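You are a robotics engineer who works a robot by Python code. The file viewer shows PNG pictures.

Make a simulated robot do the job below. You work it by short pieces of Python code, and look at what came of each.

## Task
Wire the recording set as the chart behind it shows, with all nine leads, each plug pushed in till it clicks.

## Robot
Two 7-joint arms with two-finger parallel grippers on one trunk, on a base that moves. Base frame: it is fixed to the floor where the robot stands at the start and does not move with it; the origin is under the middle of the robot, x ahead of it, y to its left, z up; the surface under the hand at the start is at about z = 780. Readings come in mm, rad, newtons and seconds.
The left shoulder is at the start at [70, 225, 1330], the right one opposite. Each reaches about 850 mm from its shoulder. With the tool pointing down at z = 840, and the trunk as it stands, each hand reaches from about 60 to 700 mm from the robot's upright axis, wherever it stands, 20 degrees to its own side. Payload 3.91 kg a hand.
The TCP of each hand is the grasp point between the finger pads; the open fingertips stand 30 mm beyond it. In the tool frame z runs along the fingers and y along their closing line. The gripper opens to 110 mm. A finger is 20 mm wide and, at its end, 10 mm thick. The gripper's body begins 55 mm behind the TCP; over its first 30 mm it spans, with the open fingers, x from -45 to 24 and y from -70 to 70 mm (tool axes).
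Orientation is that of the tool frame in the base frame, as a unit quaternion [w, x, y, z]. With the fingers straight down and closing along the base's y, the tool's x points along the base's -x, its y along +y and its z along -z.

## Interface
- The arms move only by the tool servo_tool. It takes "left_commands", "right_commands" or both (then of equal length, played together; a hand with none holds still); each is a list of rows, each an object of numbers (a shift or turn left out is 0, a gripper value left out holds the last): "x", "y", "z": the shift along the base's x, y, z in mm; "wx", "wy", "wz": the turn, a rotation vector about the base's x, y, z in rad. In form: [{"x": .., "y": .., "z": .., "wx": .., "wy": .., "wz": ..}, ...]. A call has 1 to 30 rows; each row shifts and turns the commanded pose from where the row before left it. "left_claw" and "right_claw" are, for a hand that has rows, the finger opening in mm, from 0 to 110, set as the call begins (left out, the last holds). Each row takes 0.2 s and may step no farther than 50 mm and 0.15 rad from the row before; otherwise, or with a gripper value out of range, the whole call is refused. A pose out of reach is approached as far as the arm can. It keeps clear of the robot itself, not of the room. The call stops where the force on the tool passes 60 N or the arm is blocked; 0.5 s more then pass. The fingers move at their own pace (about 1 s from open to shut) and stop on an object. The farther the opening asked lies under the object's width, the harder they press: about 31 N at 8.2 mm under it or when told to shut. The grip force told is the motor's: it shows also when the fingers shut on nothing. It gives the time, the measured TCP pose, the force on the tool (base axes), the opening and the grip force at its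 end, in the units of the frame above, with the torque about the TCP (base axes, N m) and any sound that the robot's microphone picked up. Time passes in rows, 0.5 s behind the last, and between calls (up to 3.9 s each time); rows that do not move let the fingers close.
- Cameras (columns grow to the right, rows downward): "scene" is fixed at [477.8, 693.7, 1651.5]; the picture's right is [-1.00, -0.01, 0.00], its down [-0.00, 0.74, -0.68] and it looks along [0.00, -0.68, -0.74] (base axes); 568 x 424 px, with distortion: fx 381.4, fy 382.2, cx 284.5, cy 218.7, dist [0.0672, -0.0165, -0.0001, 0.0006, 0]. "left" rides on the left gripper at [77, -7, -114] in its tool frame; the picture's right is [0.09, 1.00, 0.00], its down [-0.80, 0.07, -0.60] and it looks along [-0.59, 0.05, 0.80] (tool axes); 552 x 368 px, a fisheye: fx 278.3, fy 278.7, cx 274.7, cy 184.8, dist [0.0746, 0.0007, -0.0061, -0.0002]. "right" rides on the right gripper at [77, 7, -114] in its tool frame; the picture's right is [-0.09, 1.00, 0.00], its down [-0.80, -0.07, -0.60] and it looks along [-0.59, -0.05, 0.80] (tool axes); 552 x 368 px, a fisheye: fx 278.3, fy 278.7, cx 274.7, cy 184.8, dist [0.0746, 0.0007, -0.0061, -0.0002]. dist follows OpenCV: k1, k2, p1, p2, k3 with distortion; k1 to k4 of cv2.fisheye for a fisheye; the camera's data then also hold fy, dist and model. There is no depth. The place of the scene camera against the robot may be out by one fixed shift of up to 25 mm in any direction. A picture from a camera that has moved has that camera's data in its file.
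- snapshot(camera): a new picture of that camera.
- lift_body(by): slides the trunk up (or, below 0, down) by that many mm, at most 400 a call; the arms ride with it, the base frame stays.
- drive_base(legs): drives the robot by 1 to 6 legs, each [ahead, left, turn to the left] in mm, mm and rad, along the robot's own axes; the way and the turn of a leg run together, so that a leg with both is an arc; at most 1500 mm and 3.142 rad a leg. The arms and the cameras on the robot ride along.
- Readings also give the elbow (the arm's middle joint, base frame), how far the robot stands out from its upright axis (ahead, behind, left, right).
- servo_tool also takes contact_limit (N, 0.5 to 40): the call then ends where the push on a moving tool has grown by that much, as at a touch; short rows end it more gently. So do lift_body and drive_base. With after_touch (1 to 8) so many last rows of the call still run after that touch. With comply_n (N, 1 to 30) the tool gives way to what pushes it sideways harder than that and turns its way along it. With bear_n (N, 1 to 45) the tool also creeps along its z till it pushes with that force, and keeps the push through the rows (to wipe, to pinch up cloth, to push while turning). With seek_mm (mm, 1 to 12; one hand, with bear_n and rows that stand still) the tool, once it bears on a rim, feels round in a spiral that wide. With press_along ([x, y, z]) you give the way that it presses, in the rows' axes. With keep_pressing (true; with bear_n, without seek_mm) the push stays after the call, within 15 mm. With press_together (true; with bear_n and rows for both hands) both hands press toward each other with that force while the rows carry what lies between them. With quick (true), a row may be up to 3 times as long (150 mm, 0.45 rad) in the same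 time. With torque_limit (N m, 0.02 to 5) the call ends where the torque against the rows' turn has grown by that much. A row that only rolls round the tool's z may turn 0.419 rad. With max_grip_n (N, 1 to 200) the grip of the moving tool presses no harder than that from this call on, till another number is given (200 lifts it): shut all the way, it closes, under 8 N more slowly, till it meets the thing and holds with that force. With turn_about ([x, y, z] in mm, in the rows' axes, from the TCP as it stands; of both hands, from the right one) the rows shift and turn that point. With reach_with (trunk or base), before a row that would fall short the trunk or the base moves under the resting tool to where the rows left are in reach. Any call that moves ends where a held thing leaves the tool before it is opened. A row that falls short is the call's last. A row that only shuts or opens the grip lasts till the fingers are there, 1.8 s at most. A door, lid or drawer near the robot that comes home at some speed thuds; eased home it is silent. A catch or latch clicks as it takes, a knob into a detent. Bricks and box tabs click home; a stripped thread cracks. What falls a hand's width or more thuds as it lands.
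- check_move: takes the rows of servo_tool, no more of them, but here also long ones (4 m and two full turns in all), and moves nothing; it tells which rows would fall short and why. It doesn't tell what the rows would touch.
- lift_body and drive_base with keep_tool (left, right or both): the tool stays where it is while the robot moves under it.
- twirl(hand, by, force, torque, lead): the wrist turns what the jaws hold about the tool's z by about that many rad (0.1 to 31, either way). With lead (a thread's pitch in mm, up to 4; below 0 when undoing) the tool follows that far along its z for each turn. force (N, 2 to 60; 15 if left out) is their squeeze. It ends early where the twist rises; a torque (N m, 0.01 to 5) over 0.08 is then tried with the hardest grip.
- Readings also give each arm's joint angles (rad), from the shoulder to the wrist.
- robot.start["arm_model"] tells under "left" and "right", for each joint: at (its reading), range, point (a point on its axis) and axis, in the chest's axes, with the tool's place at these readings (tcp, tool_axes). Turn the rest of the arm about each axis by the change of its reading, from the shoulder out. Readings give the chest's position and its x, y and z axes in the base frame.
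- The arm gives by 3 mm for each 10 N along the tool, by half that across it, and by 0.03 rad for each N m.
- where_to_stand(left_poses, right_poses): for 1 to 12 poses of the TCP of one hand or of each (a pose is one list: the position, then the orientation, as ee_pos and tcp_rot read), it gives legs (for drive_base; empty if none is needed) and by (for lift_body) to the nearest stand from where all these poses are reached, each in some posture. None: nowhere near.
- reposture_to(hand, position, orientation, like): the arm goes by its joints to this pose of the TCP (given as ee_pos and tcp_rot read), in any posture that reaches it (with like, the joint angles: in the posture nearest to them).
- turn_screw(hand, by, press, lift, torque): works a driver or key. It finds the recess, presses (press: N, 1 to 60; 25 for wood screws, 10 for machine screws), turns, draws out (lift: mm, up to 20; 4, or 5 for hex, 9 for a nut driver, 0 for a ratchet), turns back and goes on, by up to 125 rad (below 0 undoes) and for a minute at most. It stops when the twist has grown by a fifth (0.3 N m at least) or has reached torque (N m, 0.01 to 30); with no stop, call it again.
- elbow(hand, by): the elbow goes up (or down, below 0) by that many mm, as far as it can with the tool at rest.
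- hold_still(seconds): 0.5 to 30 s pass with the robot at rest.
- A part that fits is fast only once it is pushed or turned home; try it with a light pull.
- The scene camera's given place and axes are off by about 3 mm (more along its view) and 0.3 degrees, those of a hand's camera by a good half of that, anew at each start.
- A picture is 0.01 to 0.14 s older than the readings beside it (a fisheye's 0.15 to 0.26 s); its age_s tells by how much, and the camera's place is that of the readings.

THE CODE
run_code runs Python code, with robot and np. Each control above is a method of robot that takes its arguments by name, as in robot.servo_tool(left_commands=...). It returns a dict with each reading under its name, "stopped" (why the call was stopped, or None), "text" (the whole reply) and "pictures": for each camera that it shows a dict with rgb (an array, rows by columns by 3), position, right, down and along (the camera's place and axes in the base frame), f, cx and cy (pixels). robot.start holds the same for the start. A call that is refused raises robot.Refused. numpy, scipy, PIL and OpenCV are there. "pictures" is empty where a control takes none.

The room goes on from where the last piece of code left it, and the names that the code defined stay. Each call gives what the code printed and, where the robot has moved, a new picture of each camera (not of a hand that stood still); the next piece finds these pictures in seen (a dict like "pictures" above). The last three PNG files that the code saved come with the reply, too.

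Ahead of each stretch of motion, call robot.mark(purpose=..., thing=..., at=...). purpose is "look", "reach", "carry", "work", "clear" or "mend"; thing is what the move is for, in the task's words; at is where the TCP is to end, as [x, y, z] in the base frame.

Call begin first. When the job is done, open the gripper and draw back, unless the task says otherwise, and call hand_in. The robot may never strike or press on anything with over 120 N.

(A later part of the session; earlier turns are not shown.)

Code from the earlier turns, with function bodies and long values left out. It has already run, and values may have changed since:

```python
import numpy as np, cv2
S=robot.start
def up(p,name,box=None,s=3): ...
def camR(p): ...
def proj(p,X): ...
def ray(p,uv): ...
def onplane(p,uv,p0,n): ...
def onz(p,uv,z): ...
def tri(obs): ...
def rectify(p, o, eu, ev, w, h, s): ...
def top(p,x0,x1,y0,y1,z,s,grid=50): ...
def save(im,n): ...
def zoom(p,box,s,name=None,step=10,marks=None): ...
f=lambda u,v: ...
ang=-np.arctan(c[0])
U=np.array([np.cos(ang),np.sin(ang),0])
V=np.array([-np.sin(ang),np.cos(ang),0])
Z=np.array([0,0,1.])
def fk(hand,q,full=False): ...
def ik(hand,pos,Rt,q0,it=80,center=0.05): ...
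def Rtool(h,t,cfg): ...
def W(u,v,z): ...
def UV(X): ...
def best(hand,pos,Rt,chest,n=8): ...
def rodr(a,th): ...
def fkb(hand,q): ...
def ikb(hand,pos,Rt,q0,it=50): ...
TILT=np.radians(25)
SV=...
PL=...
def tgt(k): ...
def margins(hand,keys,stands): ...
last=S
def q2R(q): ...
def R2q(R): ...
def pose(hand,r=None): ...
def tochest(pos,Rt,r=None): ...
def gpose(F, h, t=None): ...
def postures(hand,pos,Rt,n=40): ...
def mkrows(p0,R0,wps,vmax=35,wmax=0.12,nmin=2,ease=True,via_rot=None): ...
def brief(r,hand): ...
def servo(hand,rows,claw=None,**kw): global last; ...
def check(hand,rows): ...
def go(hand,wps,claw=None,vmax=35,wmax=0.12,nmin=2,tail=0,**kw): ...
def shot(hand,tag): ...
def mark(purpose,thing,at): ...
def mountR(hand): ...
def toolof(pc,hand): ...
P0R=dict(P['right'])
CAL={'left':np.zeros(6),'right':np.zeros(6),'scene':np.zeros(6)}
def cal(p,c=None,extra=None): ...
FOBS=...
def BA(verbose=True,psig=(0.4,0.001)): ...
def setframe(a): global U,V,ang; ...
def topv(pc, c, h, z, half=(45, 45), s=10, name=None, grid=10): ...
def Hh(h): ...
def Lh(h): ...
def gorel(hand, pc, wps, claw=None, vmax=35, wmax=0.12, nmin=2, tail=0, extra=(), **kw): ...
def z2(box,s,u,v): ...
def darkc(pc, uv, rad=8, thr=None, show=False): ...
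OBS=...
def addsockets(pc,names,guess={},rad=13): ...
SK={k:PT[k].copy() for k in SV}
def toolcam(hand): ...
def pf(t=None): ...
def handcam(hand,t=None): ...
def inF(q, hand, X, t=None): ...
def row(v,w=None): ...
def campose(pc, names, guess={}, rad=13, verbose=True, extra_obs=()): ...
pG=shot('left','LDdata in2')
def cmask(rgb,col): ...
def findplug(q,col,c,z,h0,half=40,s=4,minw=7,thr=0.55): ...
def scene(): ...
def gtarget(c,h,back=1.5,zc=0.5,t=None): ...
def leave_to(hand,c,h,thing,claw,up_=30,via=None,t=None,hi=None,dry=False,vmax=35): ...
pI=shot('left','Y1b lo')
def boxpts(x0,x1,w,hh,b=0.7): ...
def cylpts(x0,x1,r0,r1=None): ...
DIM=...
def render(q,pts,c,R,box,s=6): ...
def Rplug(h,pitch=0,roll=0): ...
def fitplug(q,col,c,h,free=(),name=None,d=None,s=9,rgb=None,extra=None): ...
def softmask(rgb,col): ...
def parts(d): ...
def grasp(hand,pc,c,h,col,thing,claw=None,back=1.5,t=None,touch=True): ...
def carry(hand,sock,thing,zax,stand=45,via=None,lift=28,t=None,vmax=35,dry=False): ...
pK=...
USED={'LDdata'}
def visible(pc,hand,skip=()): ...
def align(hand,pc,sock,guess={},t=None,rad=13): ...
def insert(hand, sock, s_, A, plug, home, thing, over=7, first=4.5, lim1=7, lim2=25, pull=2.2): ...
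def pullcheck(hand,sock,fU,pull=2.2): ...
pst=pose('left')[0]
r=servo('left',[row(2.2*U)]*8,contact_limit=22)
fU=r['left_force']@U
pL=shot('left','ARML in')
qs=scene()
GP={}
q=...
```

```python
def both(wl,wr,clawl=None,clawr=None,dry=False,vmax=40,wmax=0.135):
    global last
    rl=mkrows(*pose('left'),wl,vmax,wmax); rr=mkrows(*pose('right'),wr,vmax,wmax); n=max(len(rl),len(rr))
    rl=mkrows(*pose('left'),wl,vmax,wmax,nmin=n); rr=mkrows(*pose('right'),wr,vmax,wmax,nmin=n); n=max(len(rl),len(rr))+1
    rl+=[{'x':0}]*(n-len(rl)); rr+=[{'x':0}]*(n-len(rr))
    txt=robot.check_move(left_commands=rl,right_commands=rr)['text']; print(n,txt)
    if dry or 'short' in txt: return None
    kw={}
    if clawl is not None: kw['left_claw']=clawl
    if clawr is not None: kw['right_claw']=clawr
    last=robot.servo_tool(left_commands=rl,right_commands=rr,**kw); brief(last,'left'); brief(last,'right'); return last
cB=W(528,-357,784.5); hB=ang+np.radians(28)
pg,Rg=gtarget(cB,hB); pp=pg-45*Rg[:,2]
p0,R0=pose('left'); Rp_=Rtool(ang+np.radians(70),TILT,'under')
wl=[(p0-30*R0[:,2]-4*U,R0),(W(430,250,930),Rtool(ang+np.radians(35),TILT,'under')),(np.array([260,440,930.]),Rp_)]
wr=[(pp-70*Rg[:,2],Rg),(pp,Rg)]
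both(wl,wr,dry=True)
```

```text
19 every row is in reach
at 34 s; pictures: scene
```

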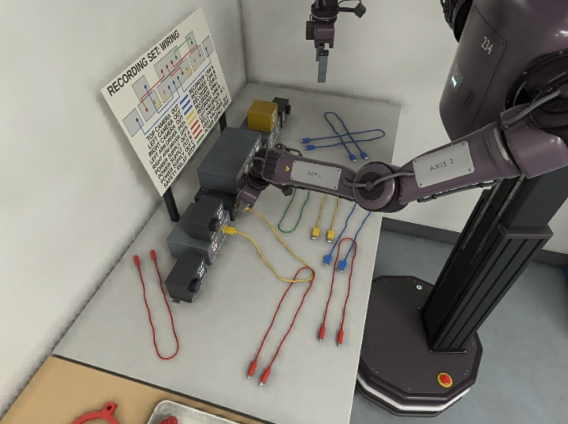

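```python
mark('clear','yellow plug in ARM L',wl[0][0]); servo('left',[{'x':0}],claw=24)
mark('reach','blue lead for RIGHT CAMERA, first plug',pp)
both(wl,wr,clawr=28)
print(last['stands out'],last['right_elbow'])
pM=shot('right','B2b lo'); topv(cal(pM),cB,hB,789,name='a.png'); zoom(pM,(200,60,360,200),8,'b.png',10);
```

```text
t 37.4 stopped: None | UVZ [611.33  64.93 838.8 ] F [-0.5, 0.1, -0.5] w 23.8 g 0.0 q [ 0.82 -0.19 -1.03  0.62 -0.45 -0.83  1.15]
    left joints allow a turn about the tool's z of: [2.793, -0.698]
19 every row is in reach
t 42.3 stopped: None | UVZ [126.94 497.02 930.5 ] F [0.2, 0.1, -0.6] w 23.8 g 0.0 q [-0.7   0.11  0.72  2.27 -0.94 -1.18  1.46]
    left joints allow a turn about the tool's z of: [5.236, -1.047]
    right joints allow a turn about the tool's z of: [1.571, -4.363]
t 42.3 stopped: None | UVZ [ 496.8  -373.31  852.  ] F [0.0, 0.2, -0.5] w 27.7 g 0.1 q [ 0.14  1.56 -1.03  1.66 -0.25 -0.    1.4 ]
    left joints allow a turn about the tool's z of: [5.236, -1.047]
    right joints allow a turn about the tool's z of: [1.571, -4.363]
[400.0, 265.0, 474.0, 579.0] [83.0, -525.1, 1315.9]
at 42 s; pictures: scene, right, left, a.png, b.png
```

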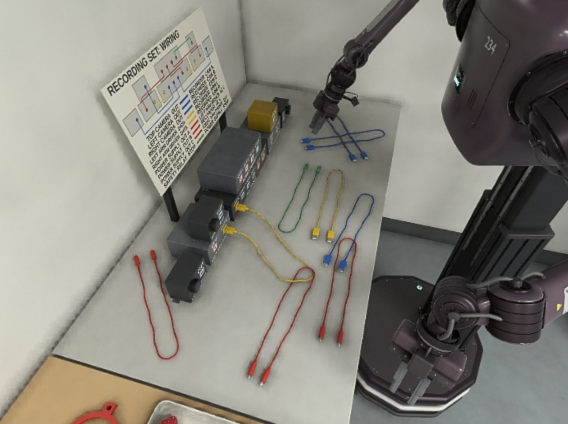

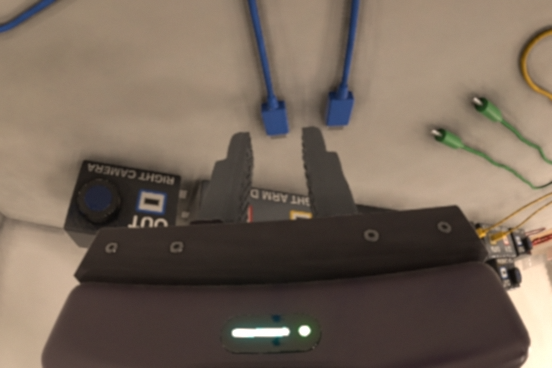

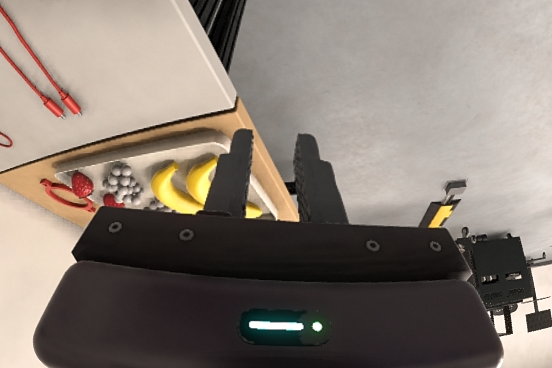

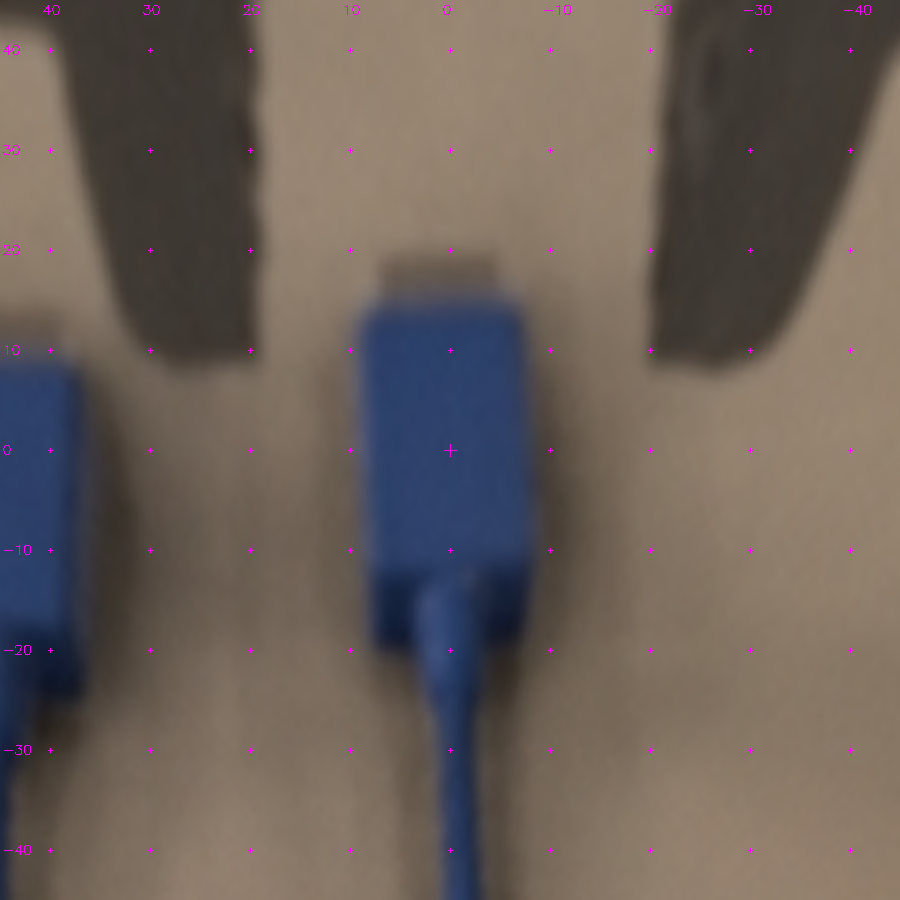

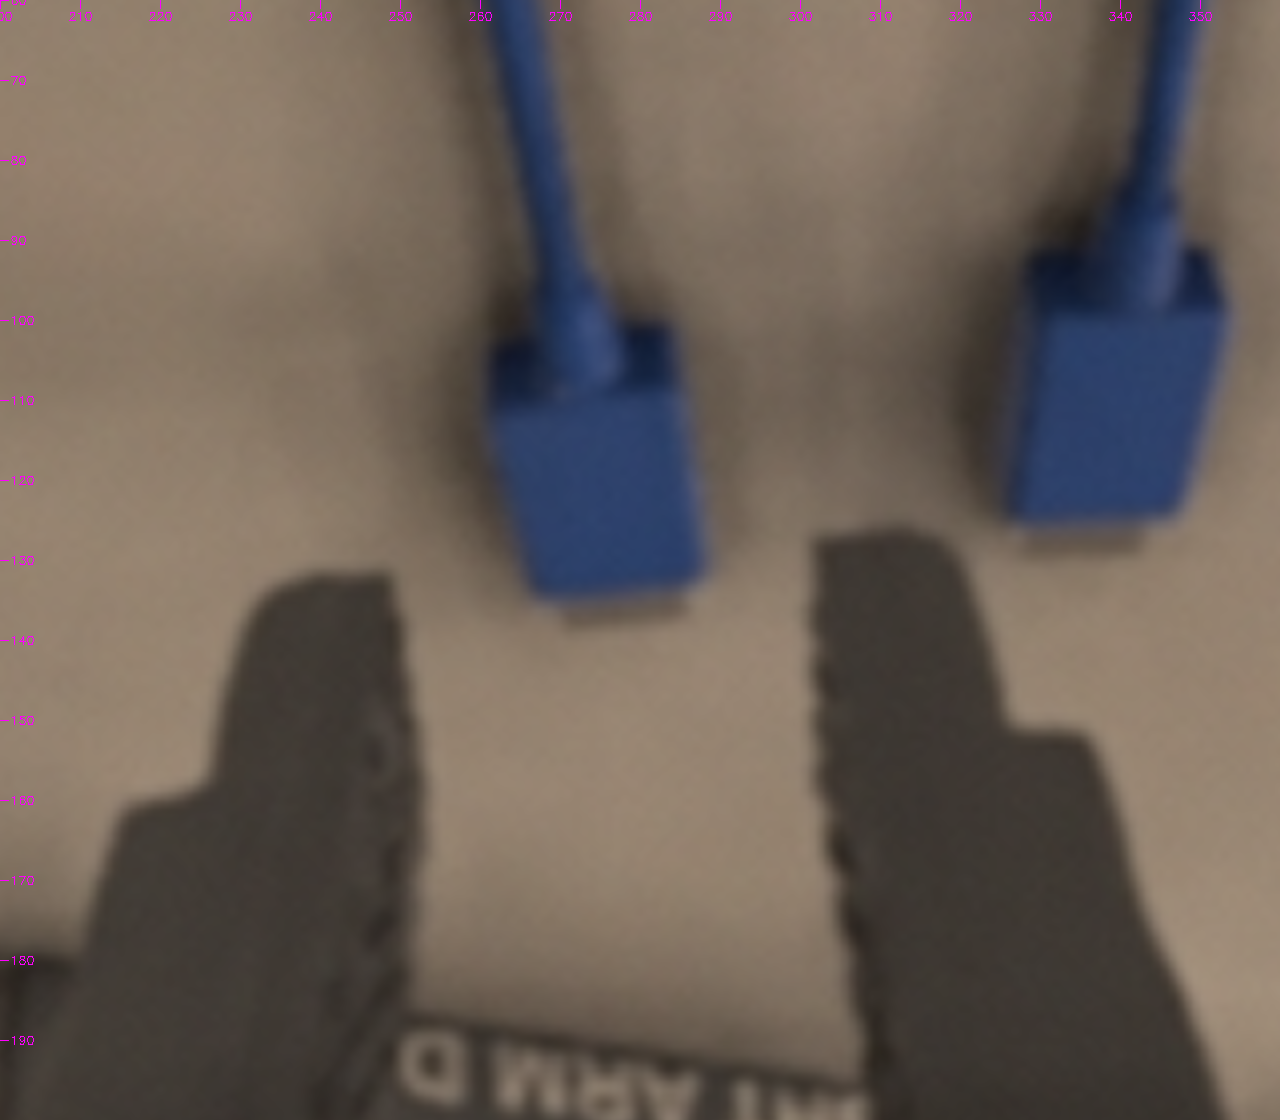

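```python
FOBS+=[(pM,(9,-13.85,30),(248.9,131.5)),(pM,(9,13.85,30),(301.6,127.2))]
addsockets(pM,['RCAM'],{'RCAM':(152,202)})
for p_,names in[(pK,['LD12','ARML','CAMA','CAMB','CAMC','REC12','OUTC','LCAM']),(pI,['LCAM'])]: addsockets(p_,names)
OBS+=[(pM,'b2bF',(277.3,133.7),.4),(pM,'b2aF',(336.7,125.2),.4),(P0R,'b2bF',f(356,277),.7),(P0R,'b2aF',f(431,237),.7)]
C,g,PT,E=BA(psig=(0.7,0.0025)); CAL.update(C); setframe(g[0]); FACE=g[1]; SK={k:PT[k].copy() for k in SV}
for k in list(SK)+['b2bF','b2aF']: print(k,UV(PT[k]),end='; ')
print(); print(handcam('left')['position'],handcam('right')['position'])
DIM['b']=dict(l=26,w=16,h=8,box=True,rl=9,rr=3)
c2,h2,dd,_,e=fitplug(cal(pM),'b',[cB[0],cB[1],784],hB,free=('l','w'),name='a.png'); print(Hh(hB)@(c2-cB),Lh(hB)@(c2-cB),np.degrees(h2-hB),dd,e)
hc=handcam('left')
for p_,k in[(pG,'LDdata'),(pL,'ARML')]:
    USED.discard('LDdata'); q=campose(p_,visible(p_,'left',['LDdata','ARML'])); USED.add('LDdata'); print(inF(q,'left',SK[k]))
```

```text
RCAM [151.15 201.3 ] 74.90625 False pred diff [1.57 1.54]
LD12 [463.69 197.65] 31.953125 False pred diff [0.4 1. ]
ARML [269.74 184.17] 230.515625 False pred diff [-1.02  0.68]
CAMA [200.47 179.29] 144.953125 False pred diff [-0.96  0.61]
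CAMB [135.35 174.79] 120.625 False pred diff [-1.09  0.48]
CAMC [ 79.49 170.95] 95.859375 False pred diff [-0.47  0.34]
REC12 [ 33.18 167.75] 31.671875 False pred diff [-0.87  0.19]
OUTC [ 50.98 258.29] 59.6875 False pred diff [-1.4   0.56]
LCAM [525.19 201.88] 43.796875 False pred diff [0.74 0.96]
LCAM [454.61 217.52] 81.546875 False pred diff [-0.48  1.58]
cost 22.31284017387301 face -15.95213413654974 [638.38 813.23 882.99] sd 0.12541793501066603 [0.63 0.68 0.71]
left [ 0.66 -0.7   2.53] [-0.57  2.18 -0.1 ]
right [-1.13 -0.3   5.5 ] [-0.04 -0.29  0.56]
L0 max 0.45 rms 0.14
R0 max 0.59 rms 0.21
Y1a hi max 0.32 rms 0.1
Y1a lo max 0.18 rms 0.1
Y1a touch max 0.17 rms 0.07
LDdata pre max 0.11 rms 0.04
B2b lo max 0.03 rms 0.01
ARML pre max 0.1 rms 0.04
Y1b lo max 0.06 rms 0.04
fing max 0.42 rms 0.3
fing max 0.57 rms 0.54
fing max 0.18 rms 0.18
fing max 0.68 rms 0.48
fing max 0.97 rms 0.69
fing max 1.47 rms 1.07
LCAM [638.47 312.54 813.21]; LD12 [638.36 227.98 813.27]; LDdata [638.34 158.12 813.26]; ARML [638.51  63.59 813.2 ]; CAMA [638.31  13.95 813.22]; CAMB [638.34 -36.07 813.19]; CAMC [638.39 -85.83 813.18]; REC12 [ 638.3  -135.78  813.2 ]; ARMR [ 638.45 -185.88  813.24]; RDdata [ 638.34 -280.32  813.22]; RD12 [ 638.45 -350.79  813.28]; RCAM [ 638.38 -435.16  813.27]; TCAM [638.37 167.7  882.99]; OUTA [638.29  14.07 882.94]; OUTB [638.28 -36.01 883.05]; OUTC [638.41 -85.93 883.03]; PSTOP [ 638.39 -136.06  882.99]; RSTOP [ 638.39 -314.67  882.95]; b2bF [ 541.83 -350.3   787.2 ]; b2aF [ 516.04 -313.84  787.83]; 
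[-128.81   -6.26   96.12] [-126.05    5.61   95.03]
2.4053836803340976 -1.032246910817563 2.5571529474994223 {'l': np.float64(27.73180217765446), 'w': np.float64(16.12299902845424), 'h': 8, 'box': True, 'rl': 9, 'rr': 3} 0.05932815169583799
n 5 adj [-0.92 -0.77 -0.47 -0.35 -1.21 -1.79] res 0.19679170000534896
[15.19  0.08  0.94]
skip CAMA [191.35 154.97] [187.98 152.87] True
skip CAMB [119.38 150.97] [115.47 149.21] True
n 3 adj [-1.66 -1.25 -1.15  0.53 -2.67 -1.85] res 0.16153140617694817
[14.5  -0.16  1.02]
at 42 s; pictures: a.png
```

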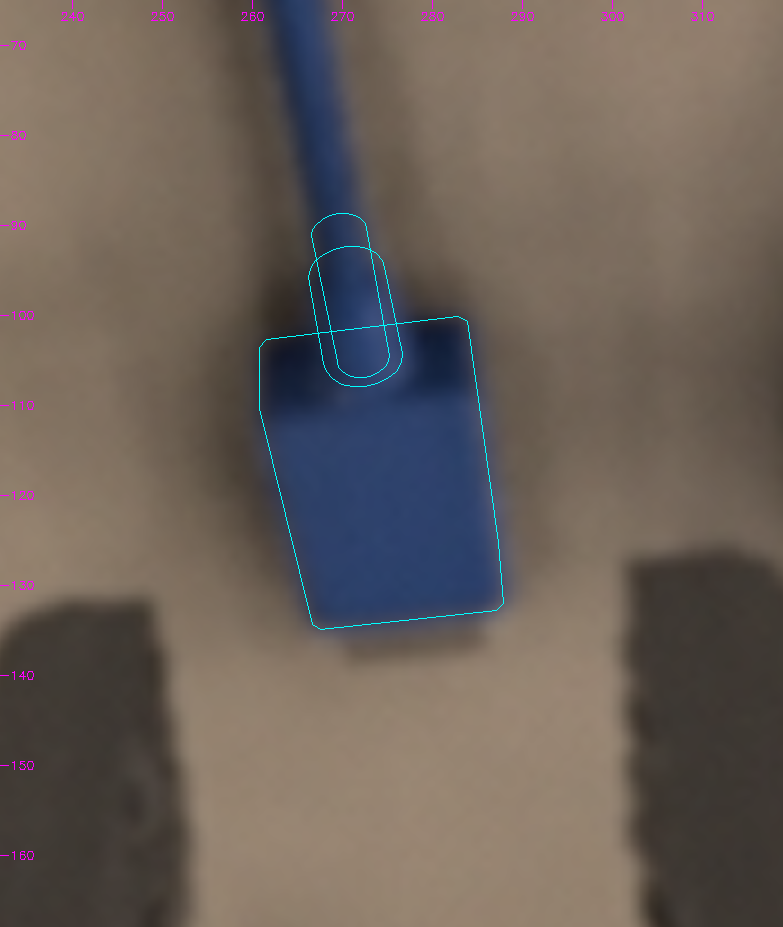

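```python
h2=hB+np.radians(1.8)
pN=grasp('right',pM,c2,h2,'b','blue lead for RIGHT CAMERA, first plug',claw=24)
if pN is not None:
    hcR=handcam('right'); o=fitplug(hcR,'b',[0,0,0],0,rgb=pN['rgb'],free=('l',),name='a.png',s=12); print('in hand',o)
```

```text
t 46.0 stopped: stopped in row 14 (right hand): the force on the tool changed by as much as was asked; the commanded pose now lies on the row's line, as far along as the tool got | UVZ [ 517.81 -361.93  810.8 ] F [-0.3, -0.3, 0.2] w 23.7 g 0.4 q [ 0.19  1.38 -1.    1.48 -0.34 -0.    1.28]
    right joints allow a turn about the tool's z of: [1.745, -4.363]
    stopped in row 14 (right hand): the force on the tool changed by as much as was asked; the commanded pose now lies on the row's line, as far along as the tool got
corner z 779.4
t 47.0 stopped: None | UVZ [ 517.81 -361.2   811.4 ] F [1.0, 0.1, 0.0] w 16.0 g 31.4 q [ 0.19  1.38 -1.    1.48 -0.34  0.01  1.27]
    right joints allow a turn about the tool's z of: [1.745, -4.363]
in hand (array([-0.9,  0.1,  0. ]), np.float64(-0.004213636909123629), {'l': np.float64(27.650454108001362), 'w': 16, 'h': 8, 'box': True, 'rl': 9, 'rr': 3}, 0, 0.041318691986008675)
at 47 s; pictures: scene, right, a.png
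```

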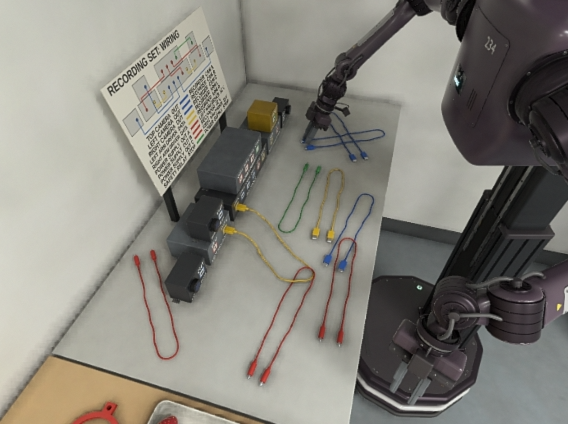

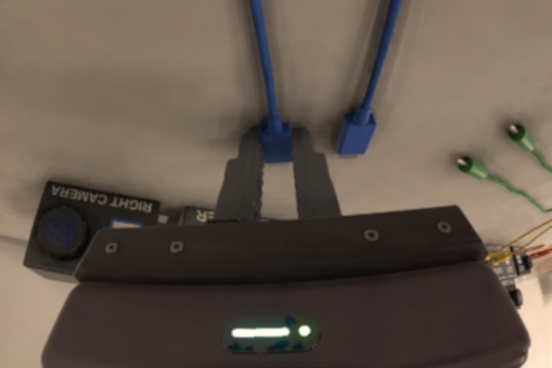

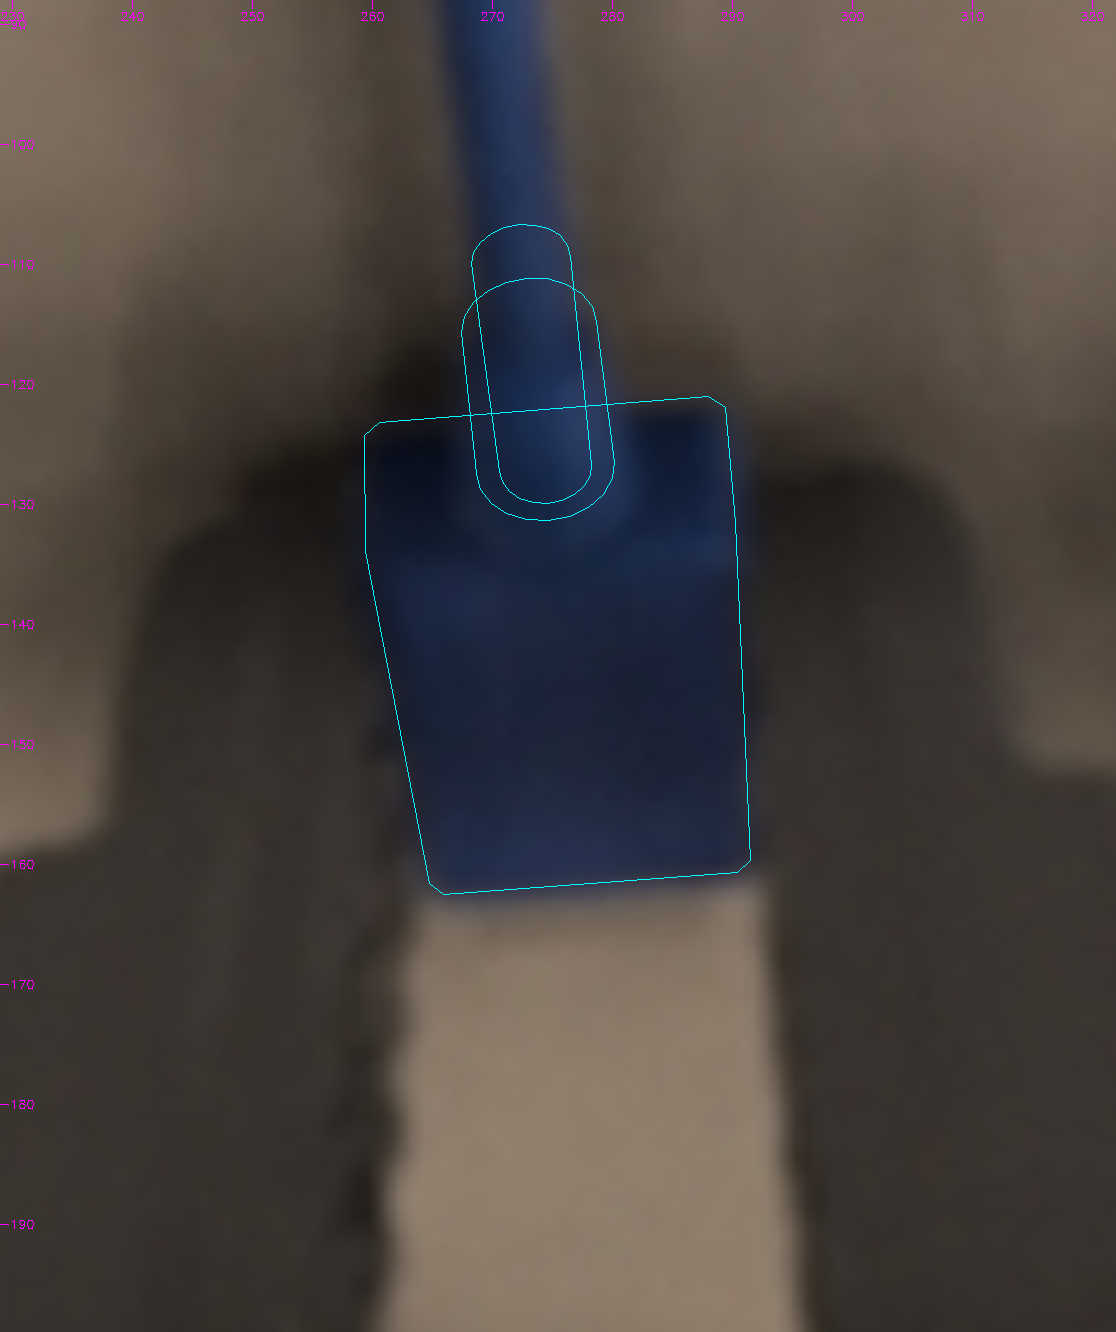

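```python
DIM['b'].update(h=9)
def faceview(q,sock,half=(70,45),s=8,name=None,du=0):
    c=SK[sock]-du*U; im=rectify(q,c+half[0]*V+half[1]*Z,-V,-Z,2*half[0],2*half[1],s).copy()
    for a in range(-int(half[0]//10)*10,int(half[0])+1,10):
        u=int((half[0]-a)*s); cv2.putText(im,str(a),(u-8,14),0,0.45,(255,0,255),1)
        for b in range(-int(half[1]//10)*10,int(half[1])+1,10): cv2.drawMarker(im,(u,int((half[1]-b)*s)),(255,0,255),cv2.MARKER_CROSS,5,1)
    if name: save(im,name)
    return im
faceview(cal(pM,extra=E[pM['tag']]),'RCAM',name='c.png')
pO=carry('right','RCAM','blue lead plug to RIGHT CAMERA OUT',-0.5,stand=42)
if pO is not None:
    zoom(pO,(230,110,320,215),10,'b.png',10,marks=[proj(cal(pO),SK['RCAM'])])
    s_,A=align('right',pO,'RCAM')
    o=fitplug(hcR,'b',[0,0,-0.5],0,rgb=np.where((np.arange(368)>165)[:,None,None],np.uint8(60),pO['rgb'])); print('in hand',o[0],np.degrees(o[1]),o[4])
    o=fitplug(hcR,'b',[0,0,-0.5],0,rgb=pN['rgb']); print('at grip',o[0],np.degrees(o[1]),o[4])
```

```text
7 every row is in reach
t 49.1 stopped: None | UVZ [ 585.17 -435.65  841.4 ] F [0.2, 0.5, -0.4] w 16.0 g 31.6 q [ 0.28  1.32 -0.89  1.29 -0.5  -0.12  1.65]
    right joints allow a turn about the tool's z of: [6.109, -4.887]
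   miss [ 1.47 -0.5   0.44] [ 0.82  0.63 -2.92]
n 2 adj [ 0.25  0.67 -0.67 -1.11  1.88  0.33] res 0.09569168168769693
socket in F [41.01  0.94 -0.8 ] direct [41.01 -0.02 -0.61] False U in F [100.     0.25  -0.02] Z in F [  0.02   0.09 100.  ]
in hand [-0.14  0.06 -0.5 ] -0.34788342058580624 0.05730152939579866
at grip [-0.4   0.07 -0.5 ] -0.33581752825422934 0.05339938105510702
at 49 s; pictures: scene, right, c.png, b.png
```

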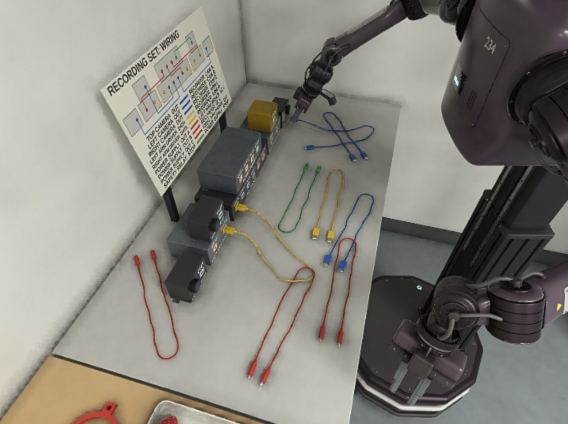

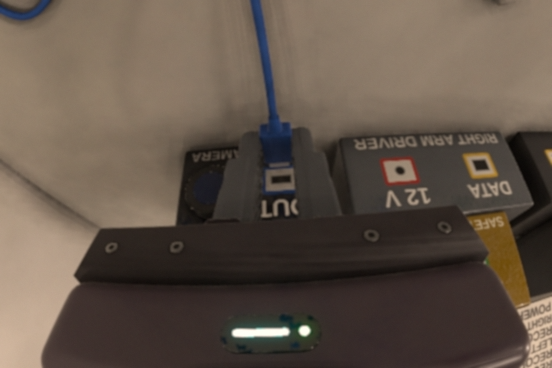

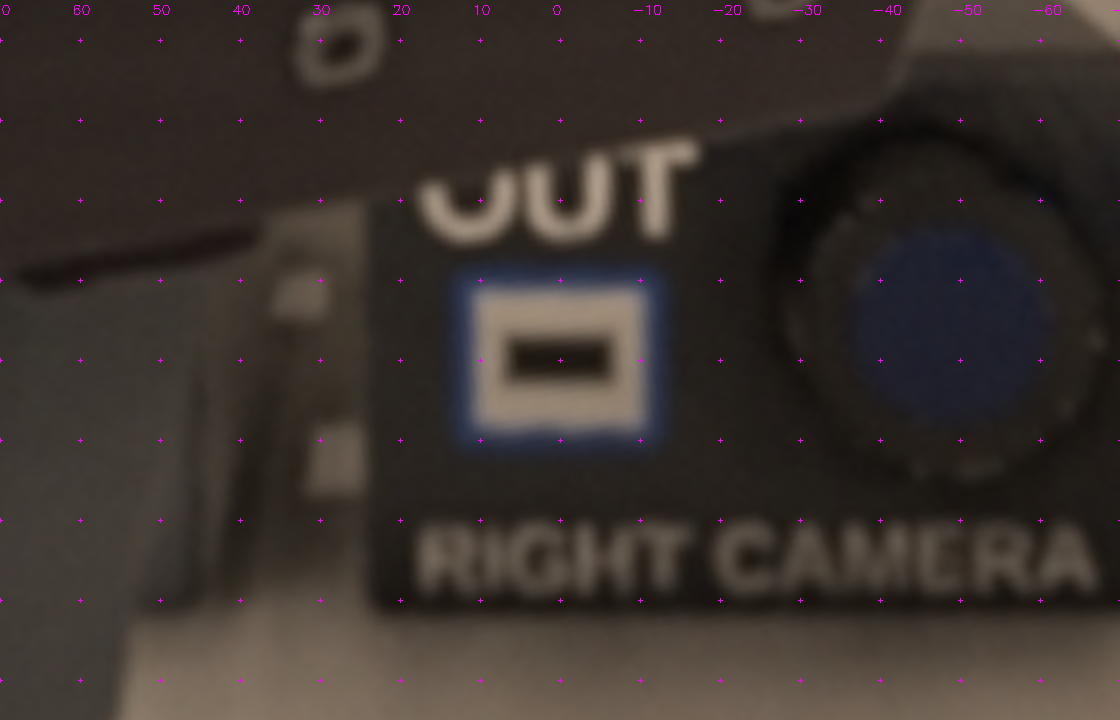

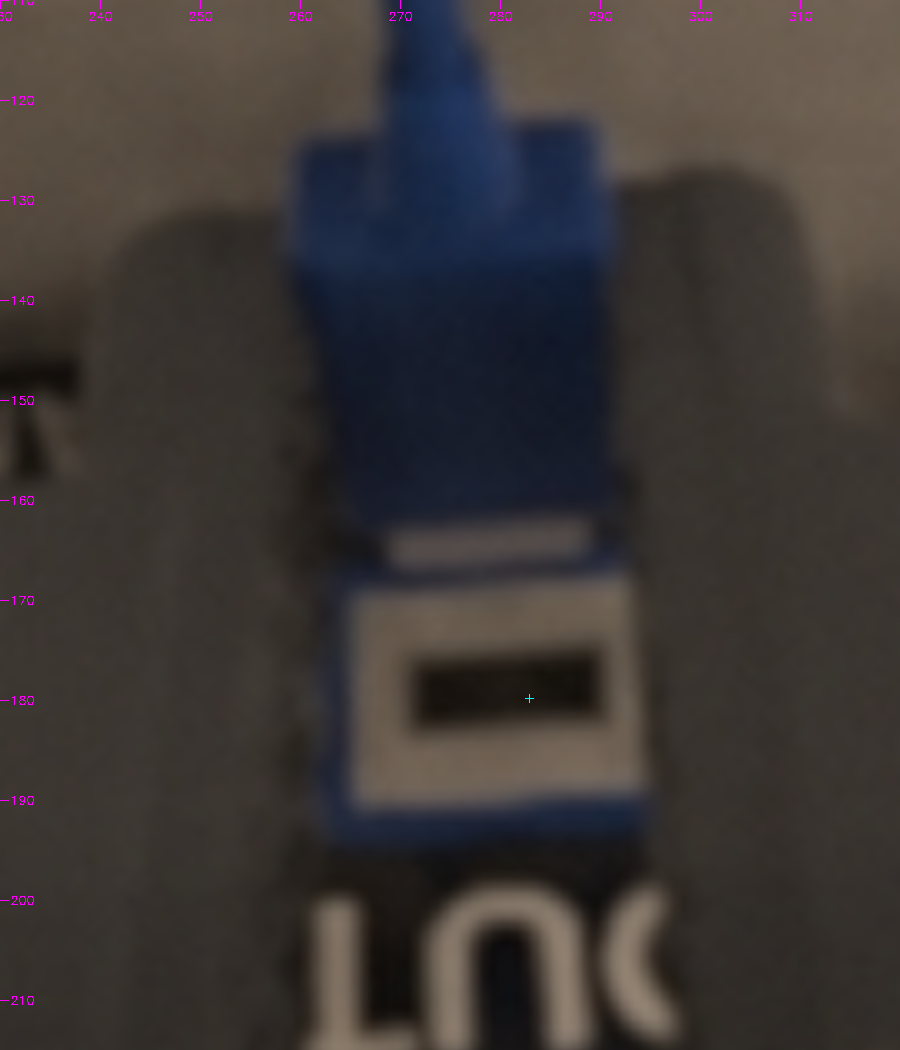

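```python
def rebundle(v=False):
    global C,g,PT,E,FACE,SK,hc,hcR
    C,g,PT,E=BA(verbose=v,psig=(0.7,0.0025)); CAL.update(C); setframe(g[0]); FACE=g[1]; SK={k:PT[k].copy() for k in SV}; hc=handcam('left'); hcR=handcam('right')
    print('face',np.degrees(g[0]),g[1:],'camL',hc['position'],'camR',hcR['position'])
addsockets(pO,['RCAM','RD12','RDdata']); rebundle()
s_,A=align('right',pO,'RCAM')
o=fitplug(hcR,'b',[0,0,-0.5],0,rgb=pN['rgb']); print('at grip',o[0]); print('nose',onz(hcR,(278.9,166),1.7))
ok=insert('right','RCAM',s_,A,(0.0,-0.5),o[0][0]+14.6,'blue lead plug into RIGHT CAMERA OUT',first=2.5,lim1=12,over=6.5); print(ok)
pQ=shot('right','RCAM in'); q=campose(pQ,visible(pQ,'right',['RCAM'])); print(inF(q,'right',SK['RCAM'])); zoom(pQ,(230,110,320,215),8,'a.png',10);
```

```text
RCAM [280.66 178.85] 139.5 False pred diff [-2.28 -0.91]
RD12 [399.61 170.09] 52.1875 False pred diff [-1.22 -1.28]
RDdata [480.18 164.58] 129.484375 False pred diff [-1.49 -1.11]
face -15.984977759647467 [638.29 813.16 882.97] camL [-128.89   -6.21   96.16] camR [-126.61    5.78   95.54]
n 3 adj [ 0.37  0.31  0.04 -0.55  0.76  0.46] res 0.026062913168800605
socket in F [40.31  0.05 -0.08] direct [40.31  0.03 -0.06] False U in F [100.     0.3    0.05] Z in F [ -0.05   0.05 100.  ]
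at grip [-0.35  0.11 -0.5 ]
nose [20.91  0.04  1.7 ]
to go [26.07 -0.04  0.42]
t 50.7 stopped: None | UVZ [ 605.98 -435.56  841.2 ] F [-2.6, 0.7, -1.6] w 16.0 g 30.6 q [ 0.36  1.25 -0.88  1.19 -0.58 -0.12  1.58]
    right joints allow a turn about the tool's z of: [6.109, -4.887]
moved [20.56 -0.25 -0.2 ] force [-2.69 -0.04 -1.6 ]
t 52.0 stopped: None | UVZ [ 609.93 -434.85  841.4 ] F [-12.0, 4.3, 2.4] w 16.0 g 31.0 q [ 0.38  1.23 -0.88  1.16 -0.59 -0.12  1.57]
    right joints allow a turn about the tool's z of: [5.934, -4.887]
moved [24.52  0.47  0.  ] force [-12.72   0.83   2.4 ] heard None
NO CLICK
False
skip RSTOP [486.64 250.94] [494.03 246.44] True
n 2 adj [-0.72 -1.13 -0.68  2.07  0.7  -1.41] res 0.12711163644405588
[16.72 -0.03 -0.12]
at 52 s; pictures: scene, right, a.png
```

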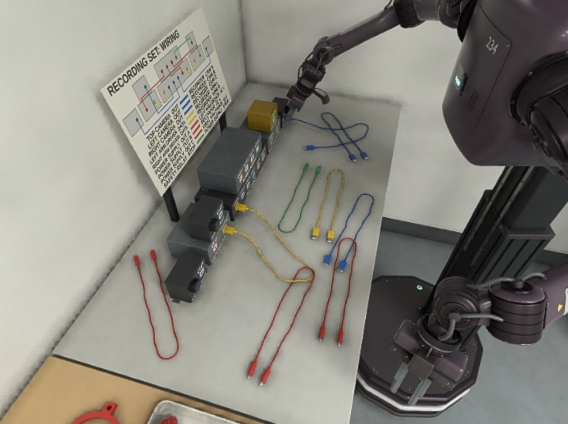

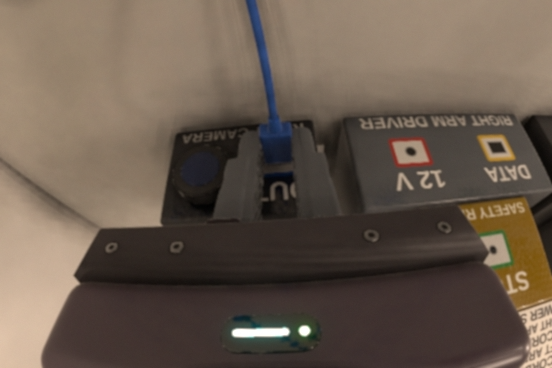

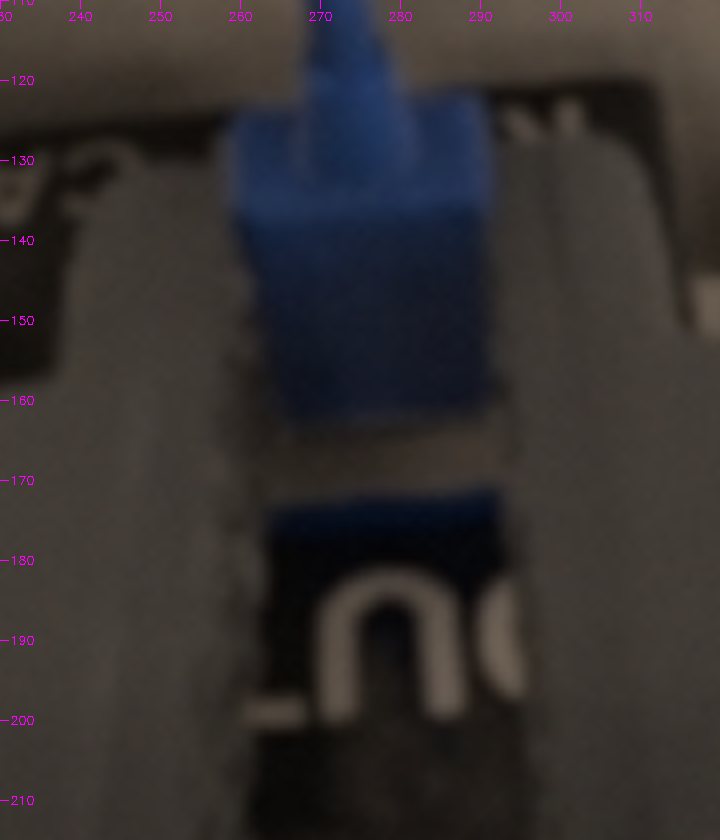

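```python
pst=pose('right')[0]
r=servo('right',[row(1.5*U)]*3,contact_limit=14); fU=r['right_force']@U
print('moved',UV(pose('right')[0]-pst),'force',UV(r['right_force']),r.get('heard'))
pQ=shot('right','RCAM in'); q=campose(pQ,visible(pQ,'right',['RCAM','RSTOP'])); print(inF(q,'right',SK['RCAM'])); zoom(pQ,(230,110,320,215),8,'a.png',10);
if r.get('heard'): print(pullcheck('right','RCAM',fU))
```

```text
t 52.9 stopped: None | UVZ [ 613.6  -435.67  841.8 ] F [-11.3, 6.1, 1.6] w 16.0 g 30.9 q [ 0.4   1.22 -0.88  1.14 -0.6  -0.12  1.55]
    right joints allow a turn about the tool's z of: [5.934, -4.887]
    heard: snap
moved [ 3.67 -0.82  0.4 ] force [-12.54   2.75   1.6 ] snap
n 2 adj [-0.12 -0.1  -0.2   0.22  0.37 -0.37] res 0.03430586839698435
[13.07  0.36 -0.35]
t 53.8 stopped: None | UVZ [ 613.29 -435.66  841.4 ] F [-0.3, 1.9, -2.7] w 16.0 g 30.7 q [ 0.37  1.24 -0.87  1.17 -0.57 -0.12  1.57]
    right joints allow a turn about the tool's z of: [6.109, -4.887]
pull: moved [-0.32  0.01 -0.4 ] force [-0.81  1.74 -2.7 ] None
False
at 54 s; pictures: scene, right, a.png
```

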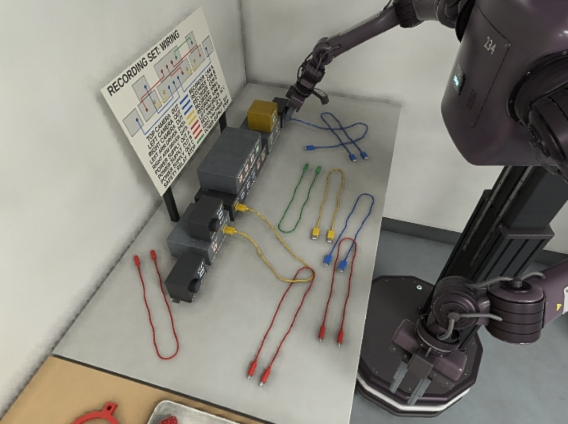

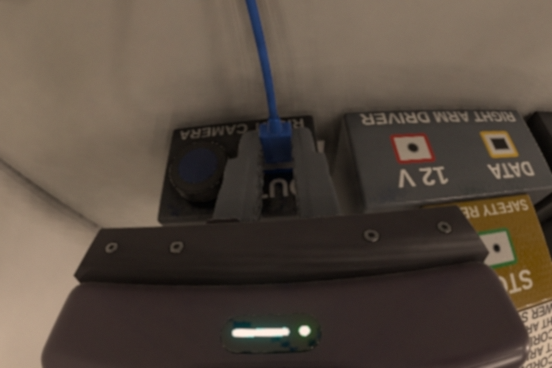

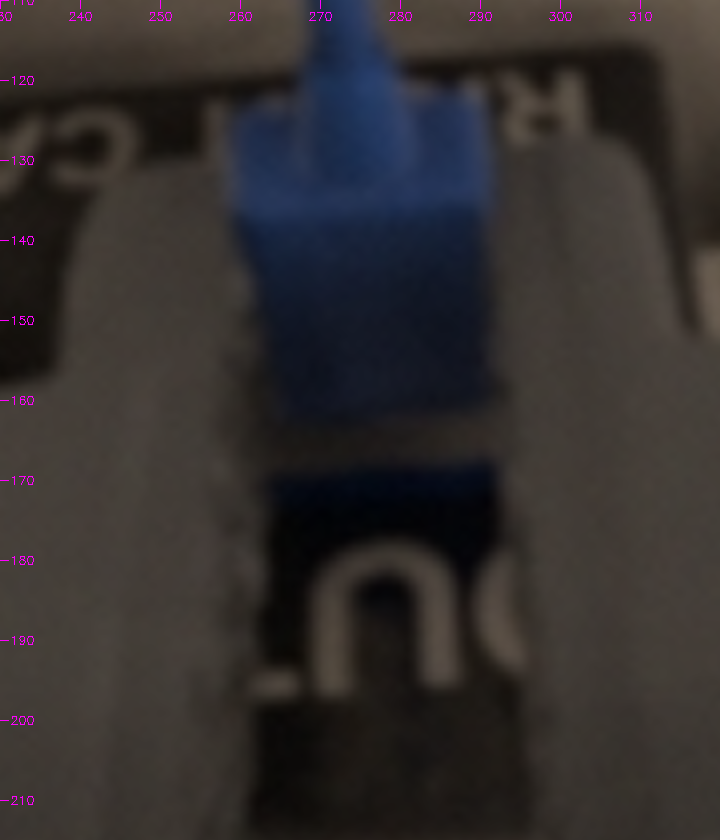

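```python
pst=pose('right')[0]
r=servo('right',[row(-2.6*U),{'x':0},{'x':0}]); print('moved',UV(pose('right')[0]-pst),'force',UV(r['right_force']),r.get('heard'))
qs=scene(); topv(qs,W(420,-400,0),ang,784,half=(250,200),s=3,grid=50,name='a.png')
c,h,ext=findplug(qs,'b',W(500,-315,785),785,ang+0.4,45,thr=0.6); print(UV(c),np.degrees(h-ang),ext)
```

```text
t 54.5 stopped: None | UVZ [ 613.19 -435.68  841.3 ] F [3.9, 0.6, -3.9] w 16.0 g 30.9 q [ 0.36  1.25 -0.87  1.18 -0.56 -0.12  1.58]
    right joints allow a turn about the tool's z of: [6.109, -4.887]
moved [-0.1  -0.03 -0.1 ] force [ 3.58  1.65 -3.9 ] None
[ 500.47 -312.86  785.  ] 28.731718380328438 (np.float64(-16.63164157681791), np.float64(14.922548346774715), np.float64(-12.430399710155907), np.float64(12.421056888892949))
at 55 s; pictures: scene, a.png
```

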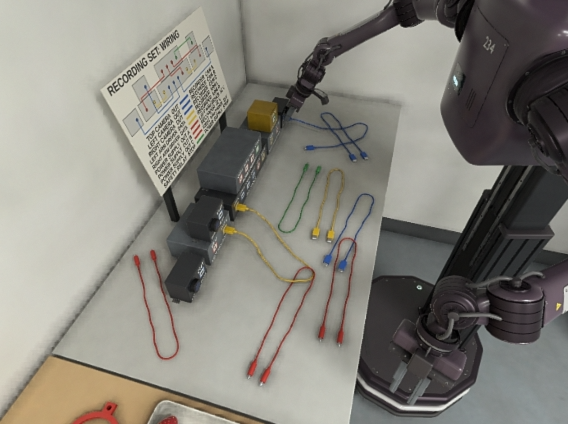

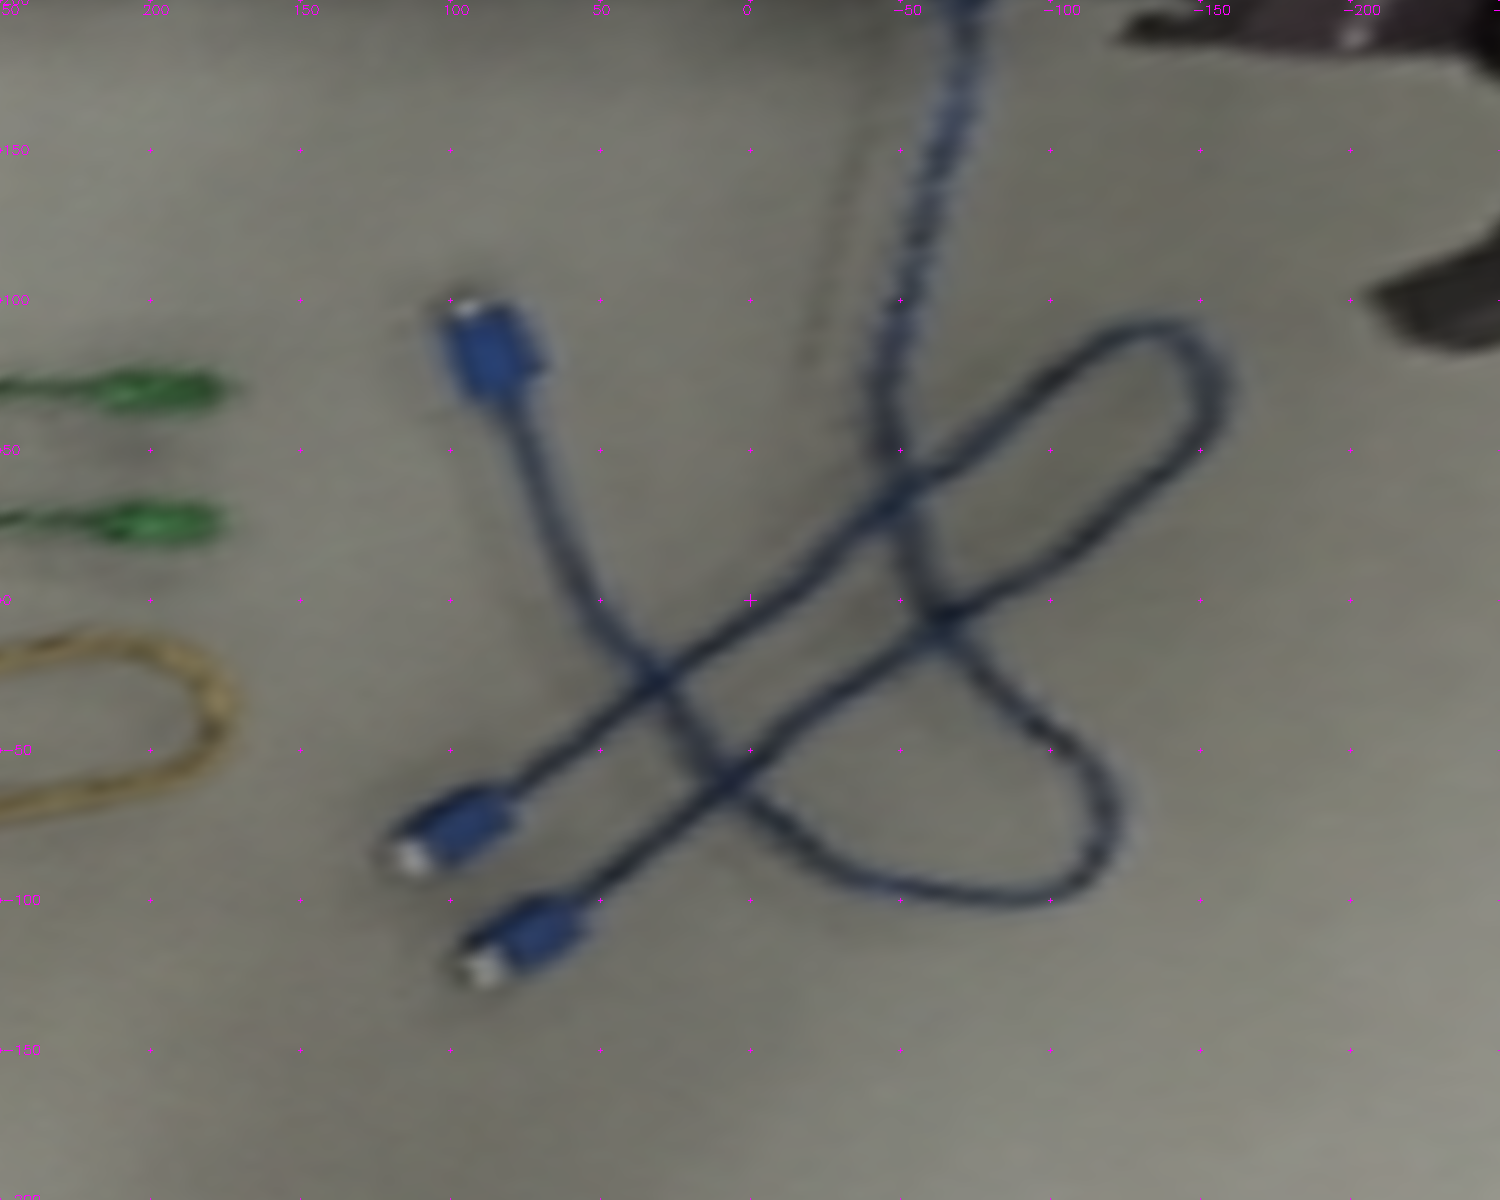

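```python
c=W(503,-314.5,784.5); h=ang+np.radians(18)
leave_to('right',c,h,'blue lead, second plug',23)
pc=shot('right','B2a lo')
c2,h2,dd,_,e=fitplug(cal(pc),'b',[c[0],c[1],784.5],h,free=('l','w'),name='a.png'); print(Hh(h)@(c2-c),Lh(h)@(c2-c),np.degrees(h2-h),dd,e)
```

```text
8 every row is in reach
t 56.1 stopped: None | UVZ [ 612.54 -435.24  839.  ] F [0.2, -0.1, 0.3] w 22.8 g 0.0 q [ 0.37  1.24 -0.87  1.17 -0.57 -0.12  1.57]
    right joints allow a turn about the tool's z of: [6.109, -4.887]
t 58.3 stopped: None | UVZ [ 474.87 -322.5   841.8 ] F [-0.3, -0.3, -0.1] w 22.8 g 0.1 q [ 0.07  1.51 -0.98  1.8  -0.23 -0.27  1.57]
    right joints allow a turn about the tool's z of: [1.396, -4.538]
   miss [-2.59  0.3   2.7 ] [ 1.13 -1.2   6.05]
-0.2691353684843825 -4.102721447511912 3.649455720104153 {'l': np.float64(26.382957276555004), 'w': np.float64(16.084436164541703), 'h': 9, 'box': True, 'rl': 9, 'rr': 3} 0.0485777957895644
at 58 s; pictures: scene, right, a.png
```

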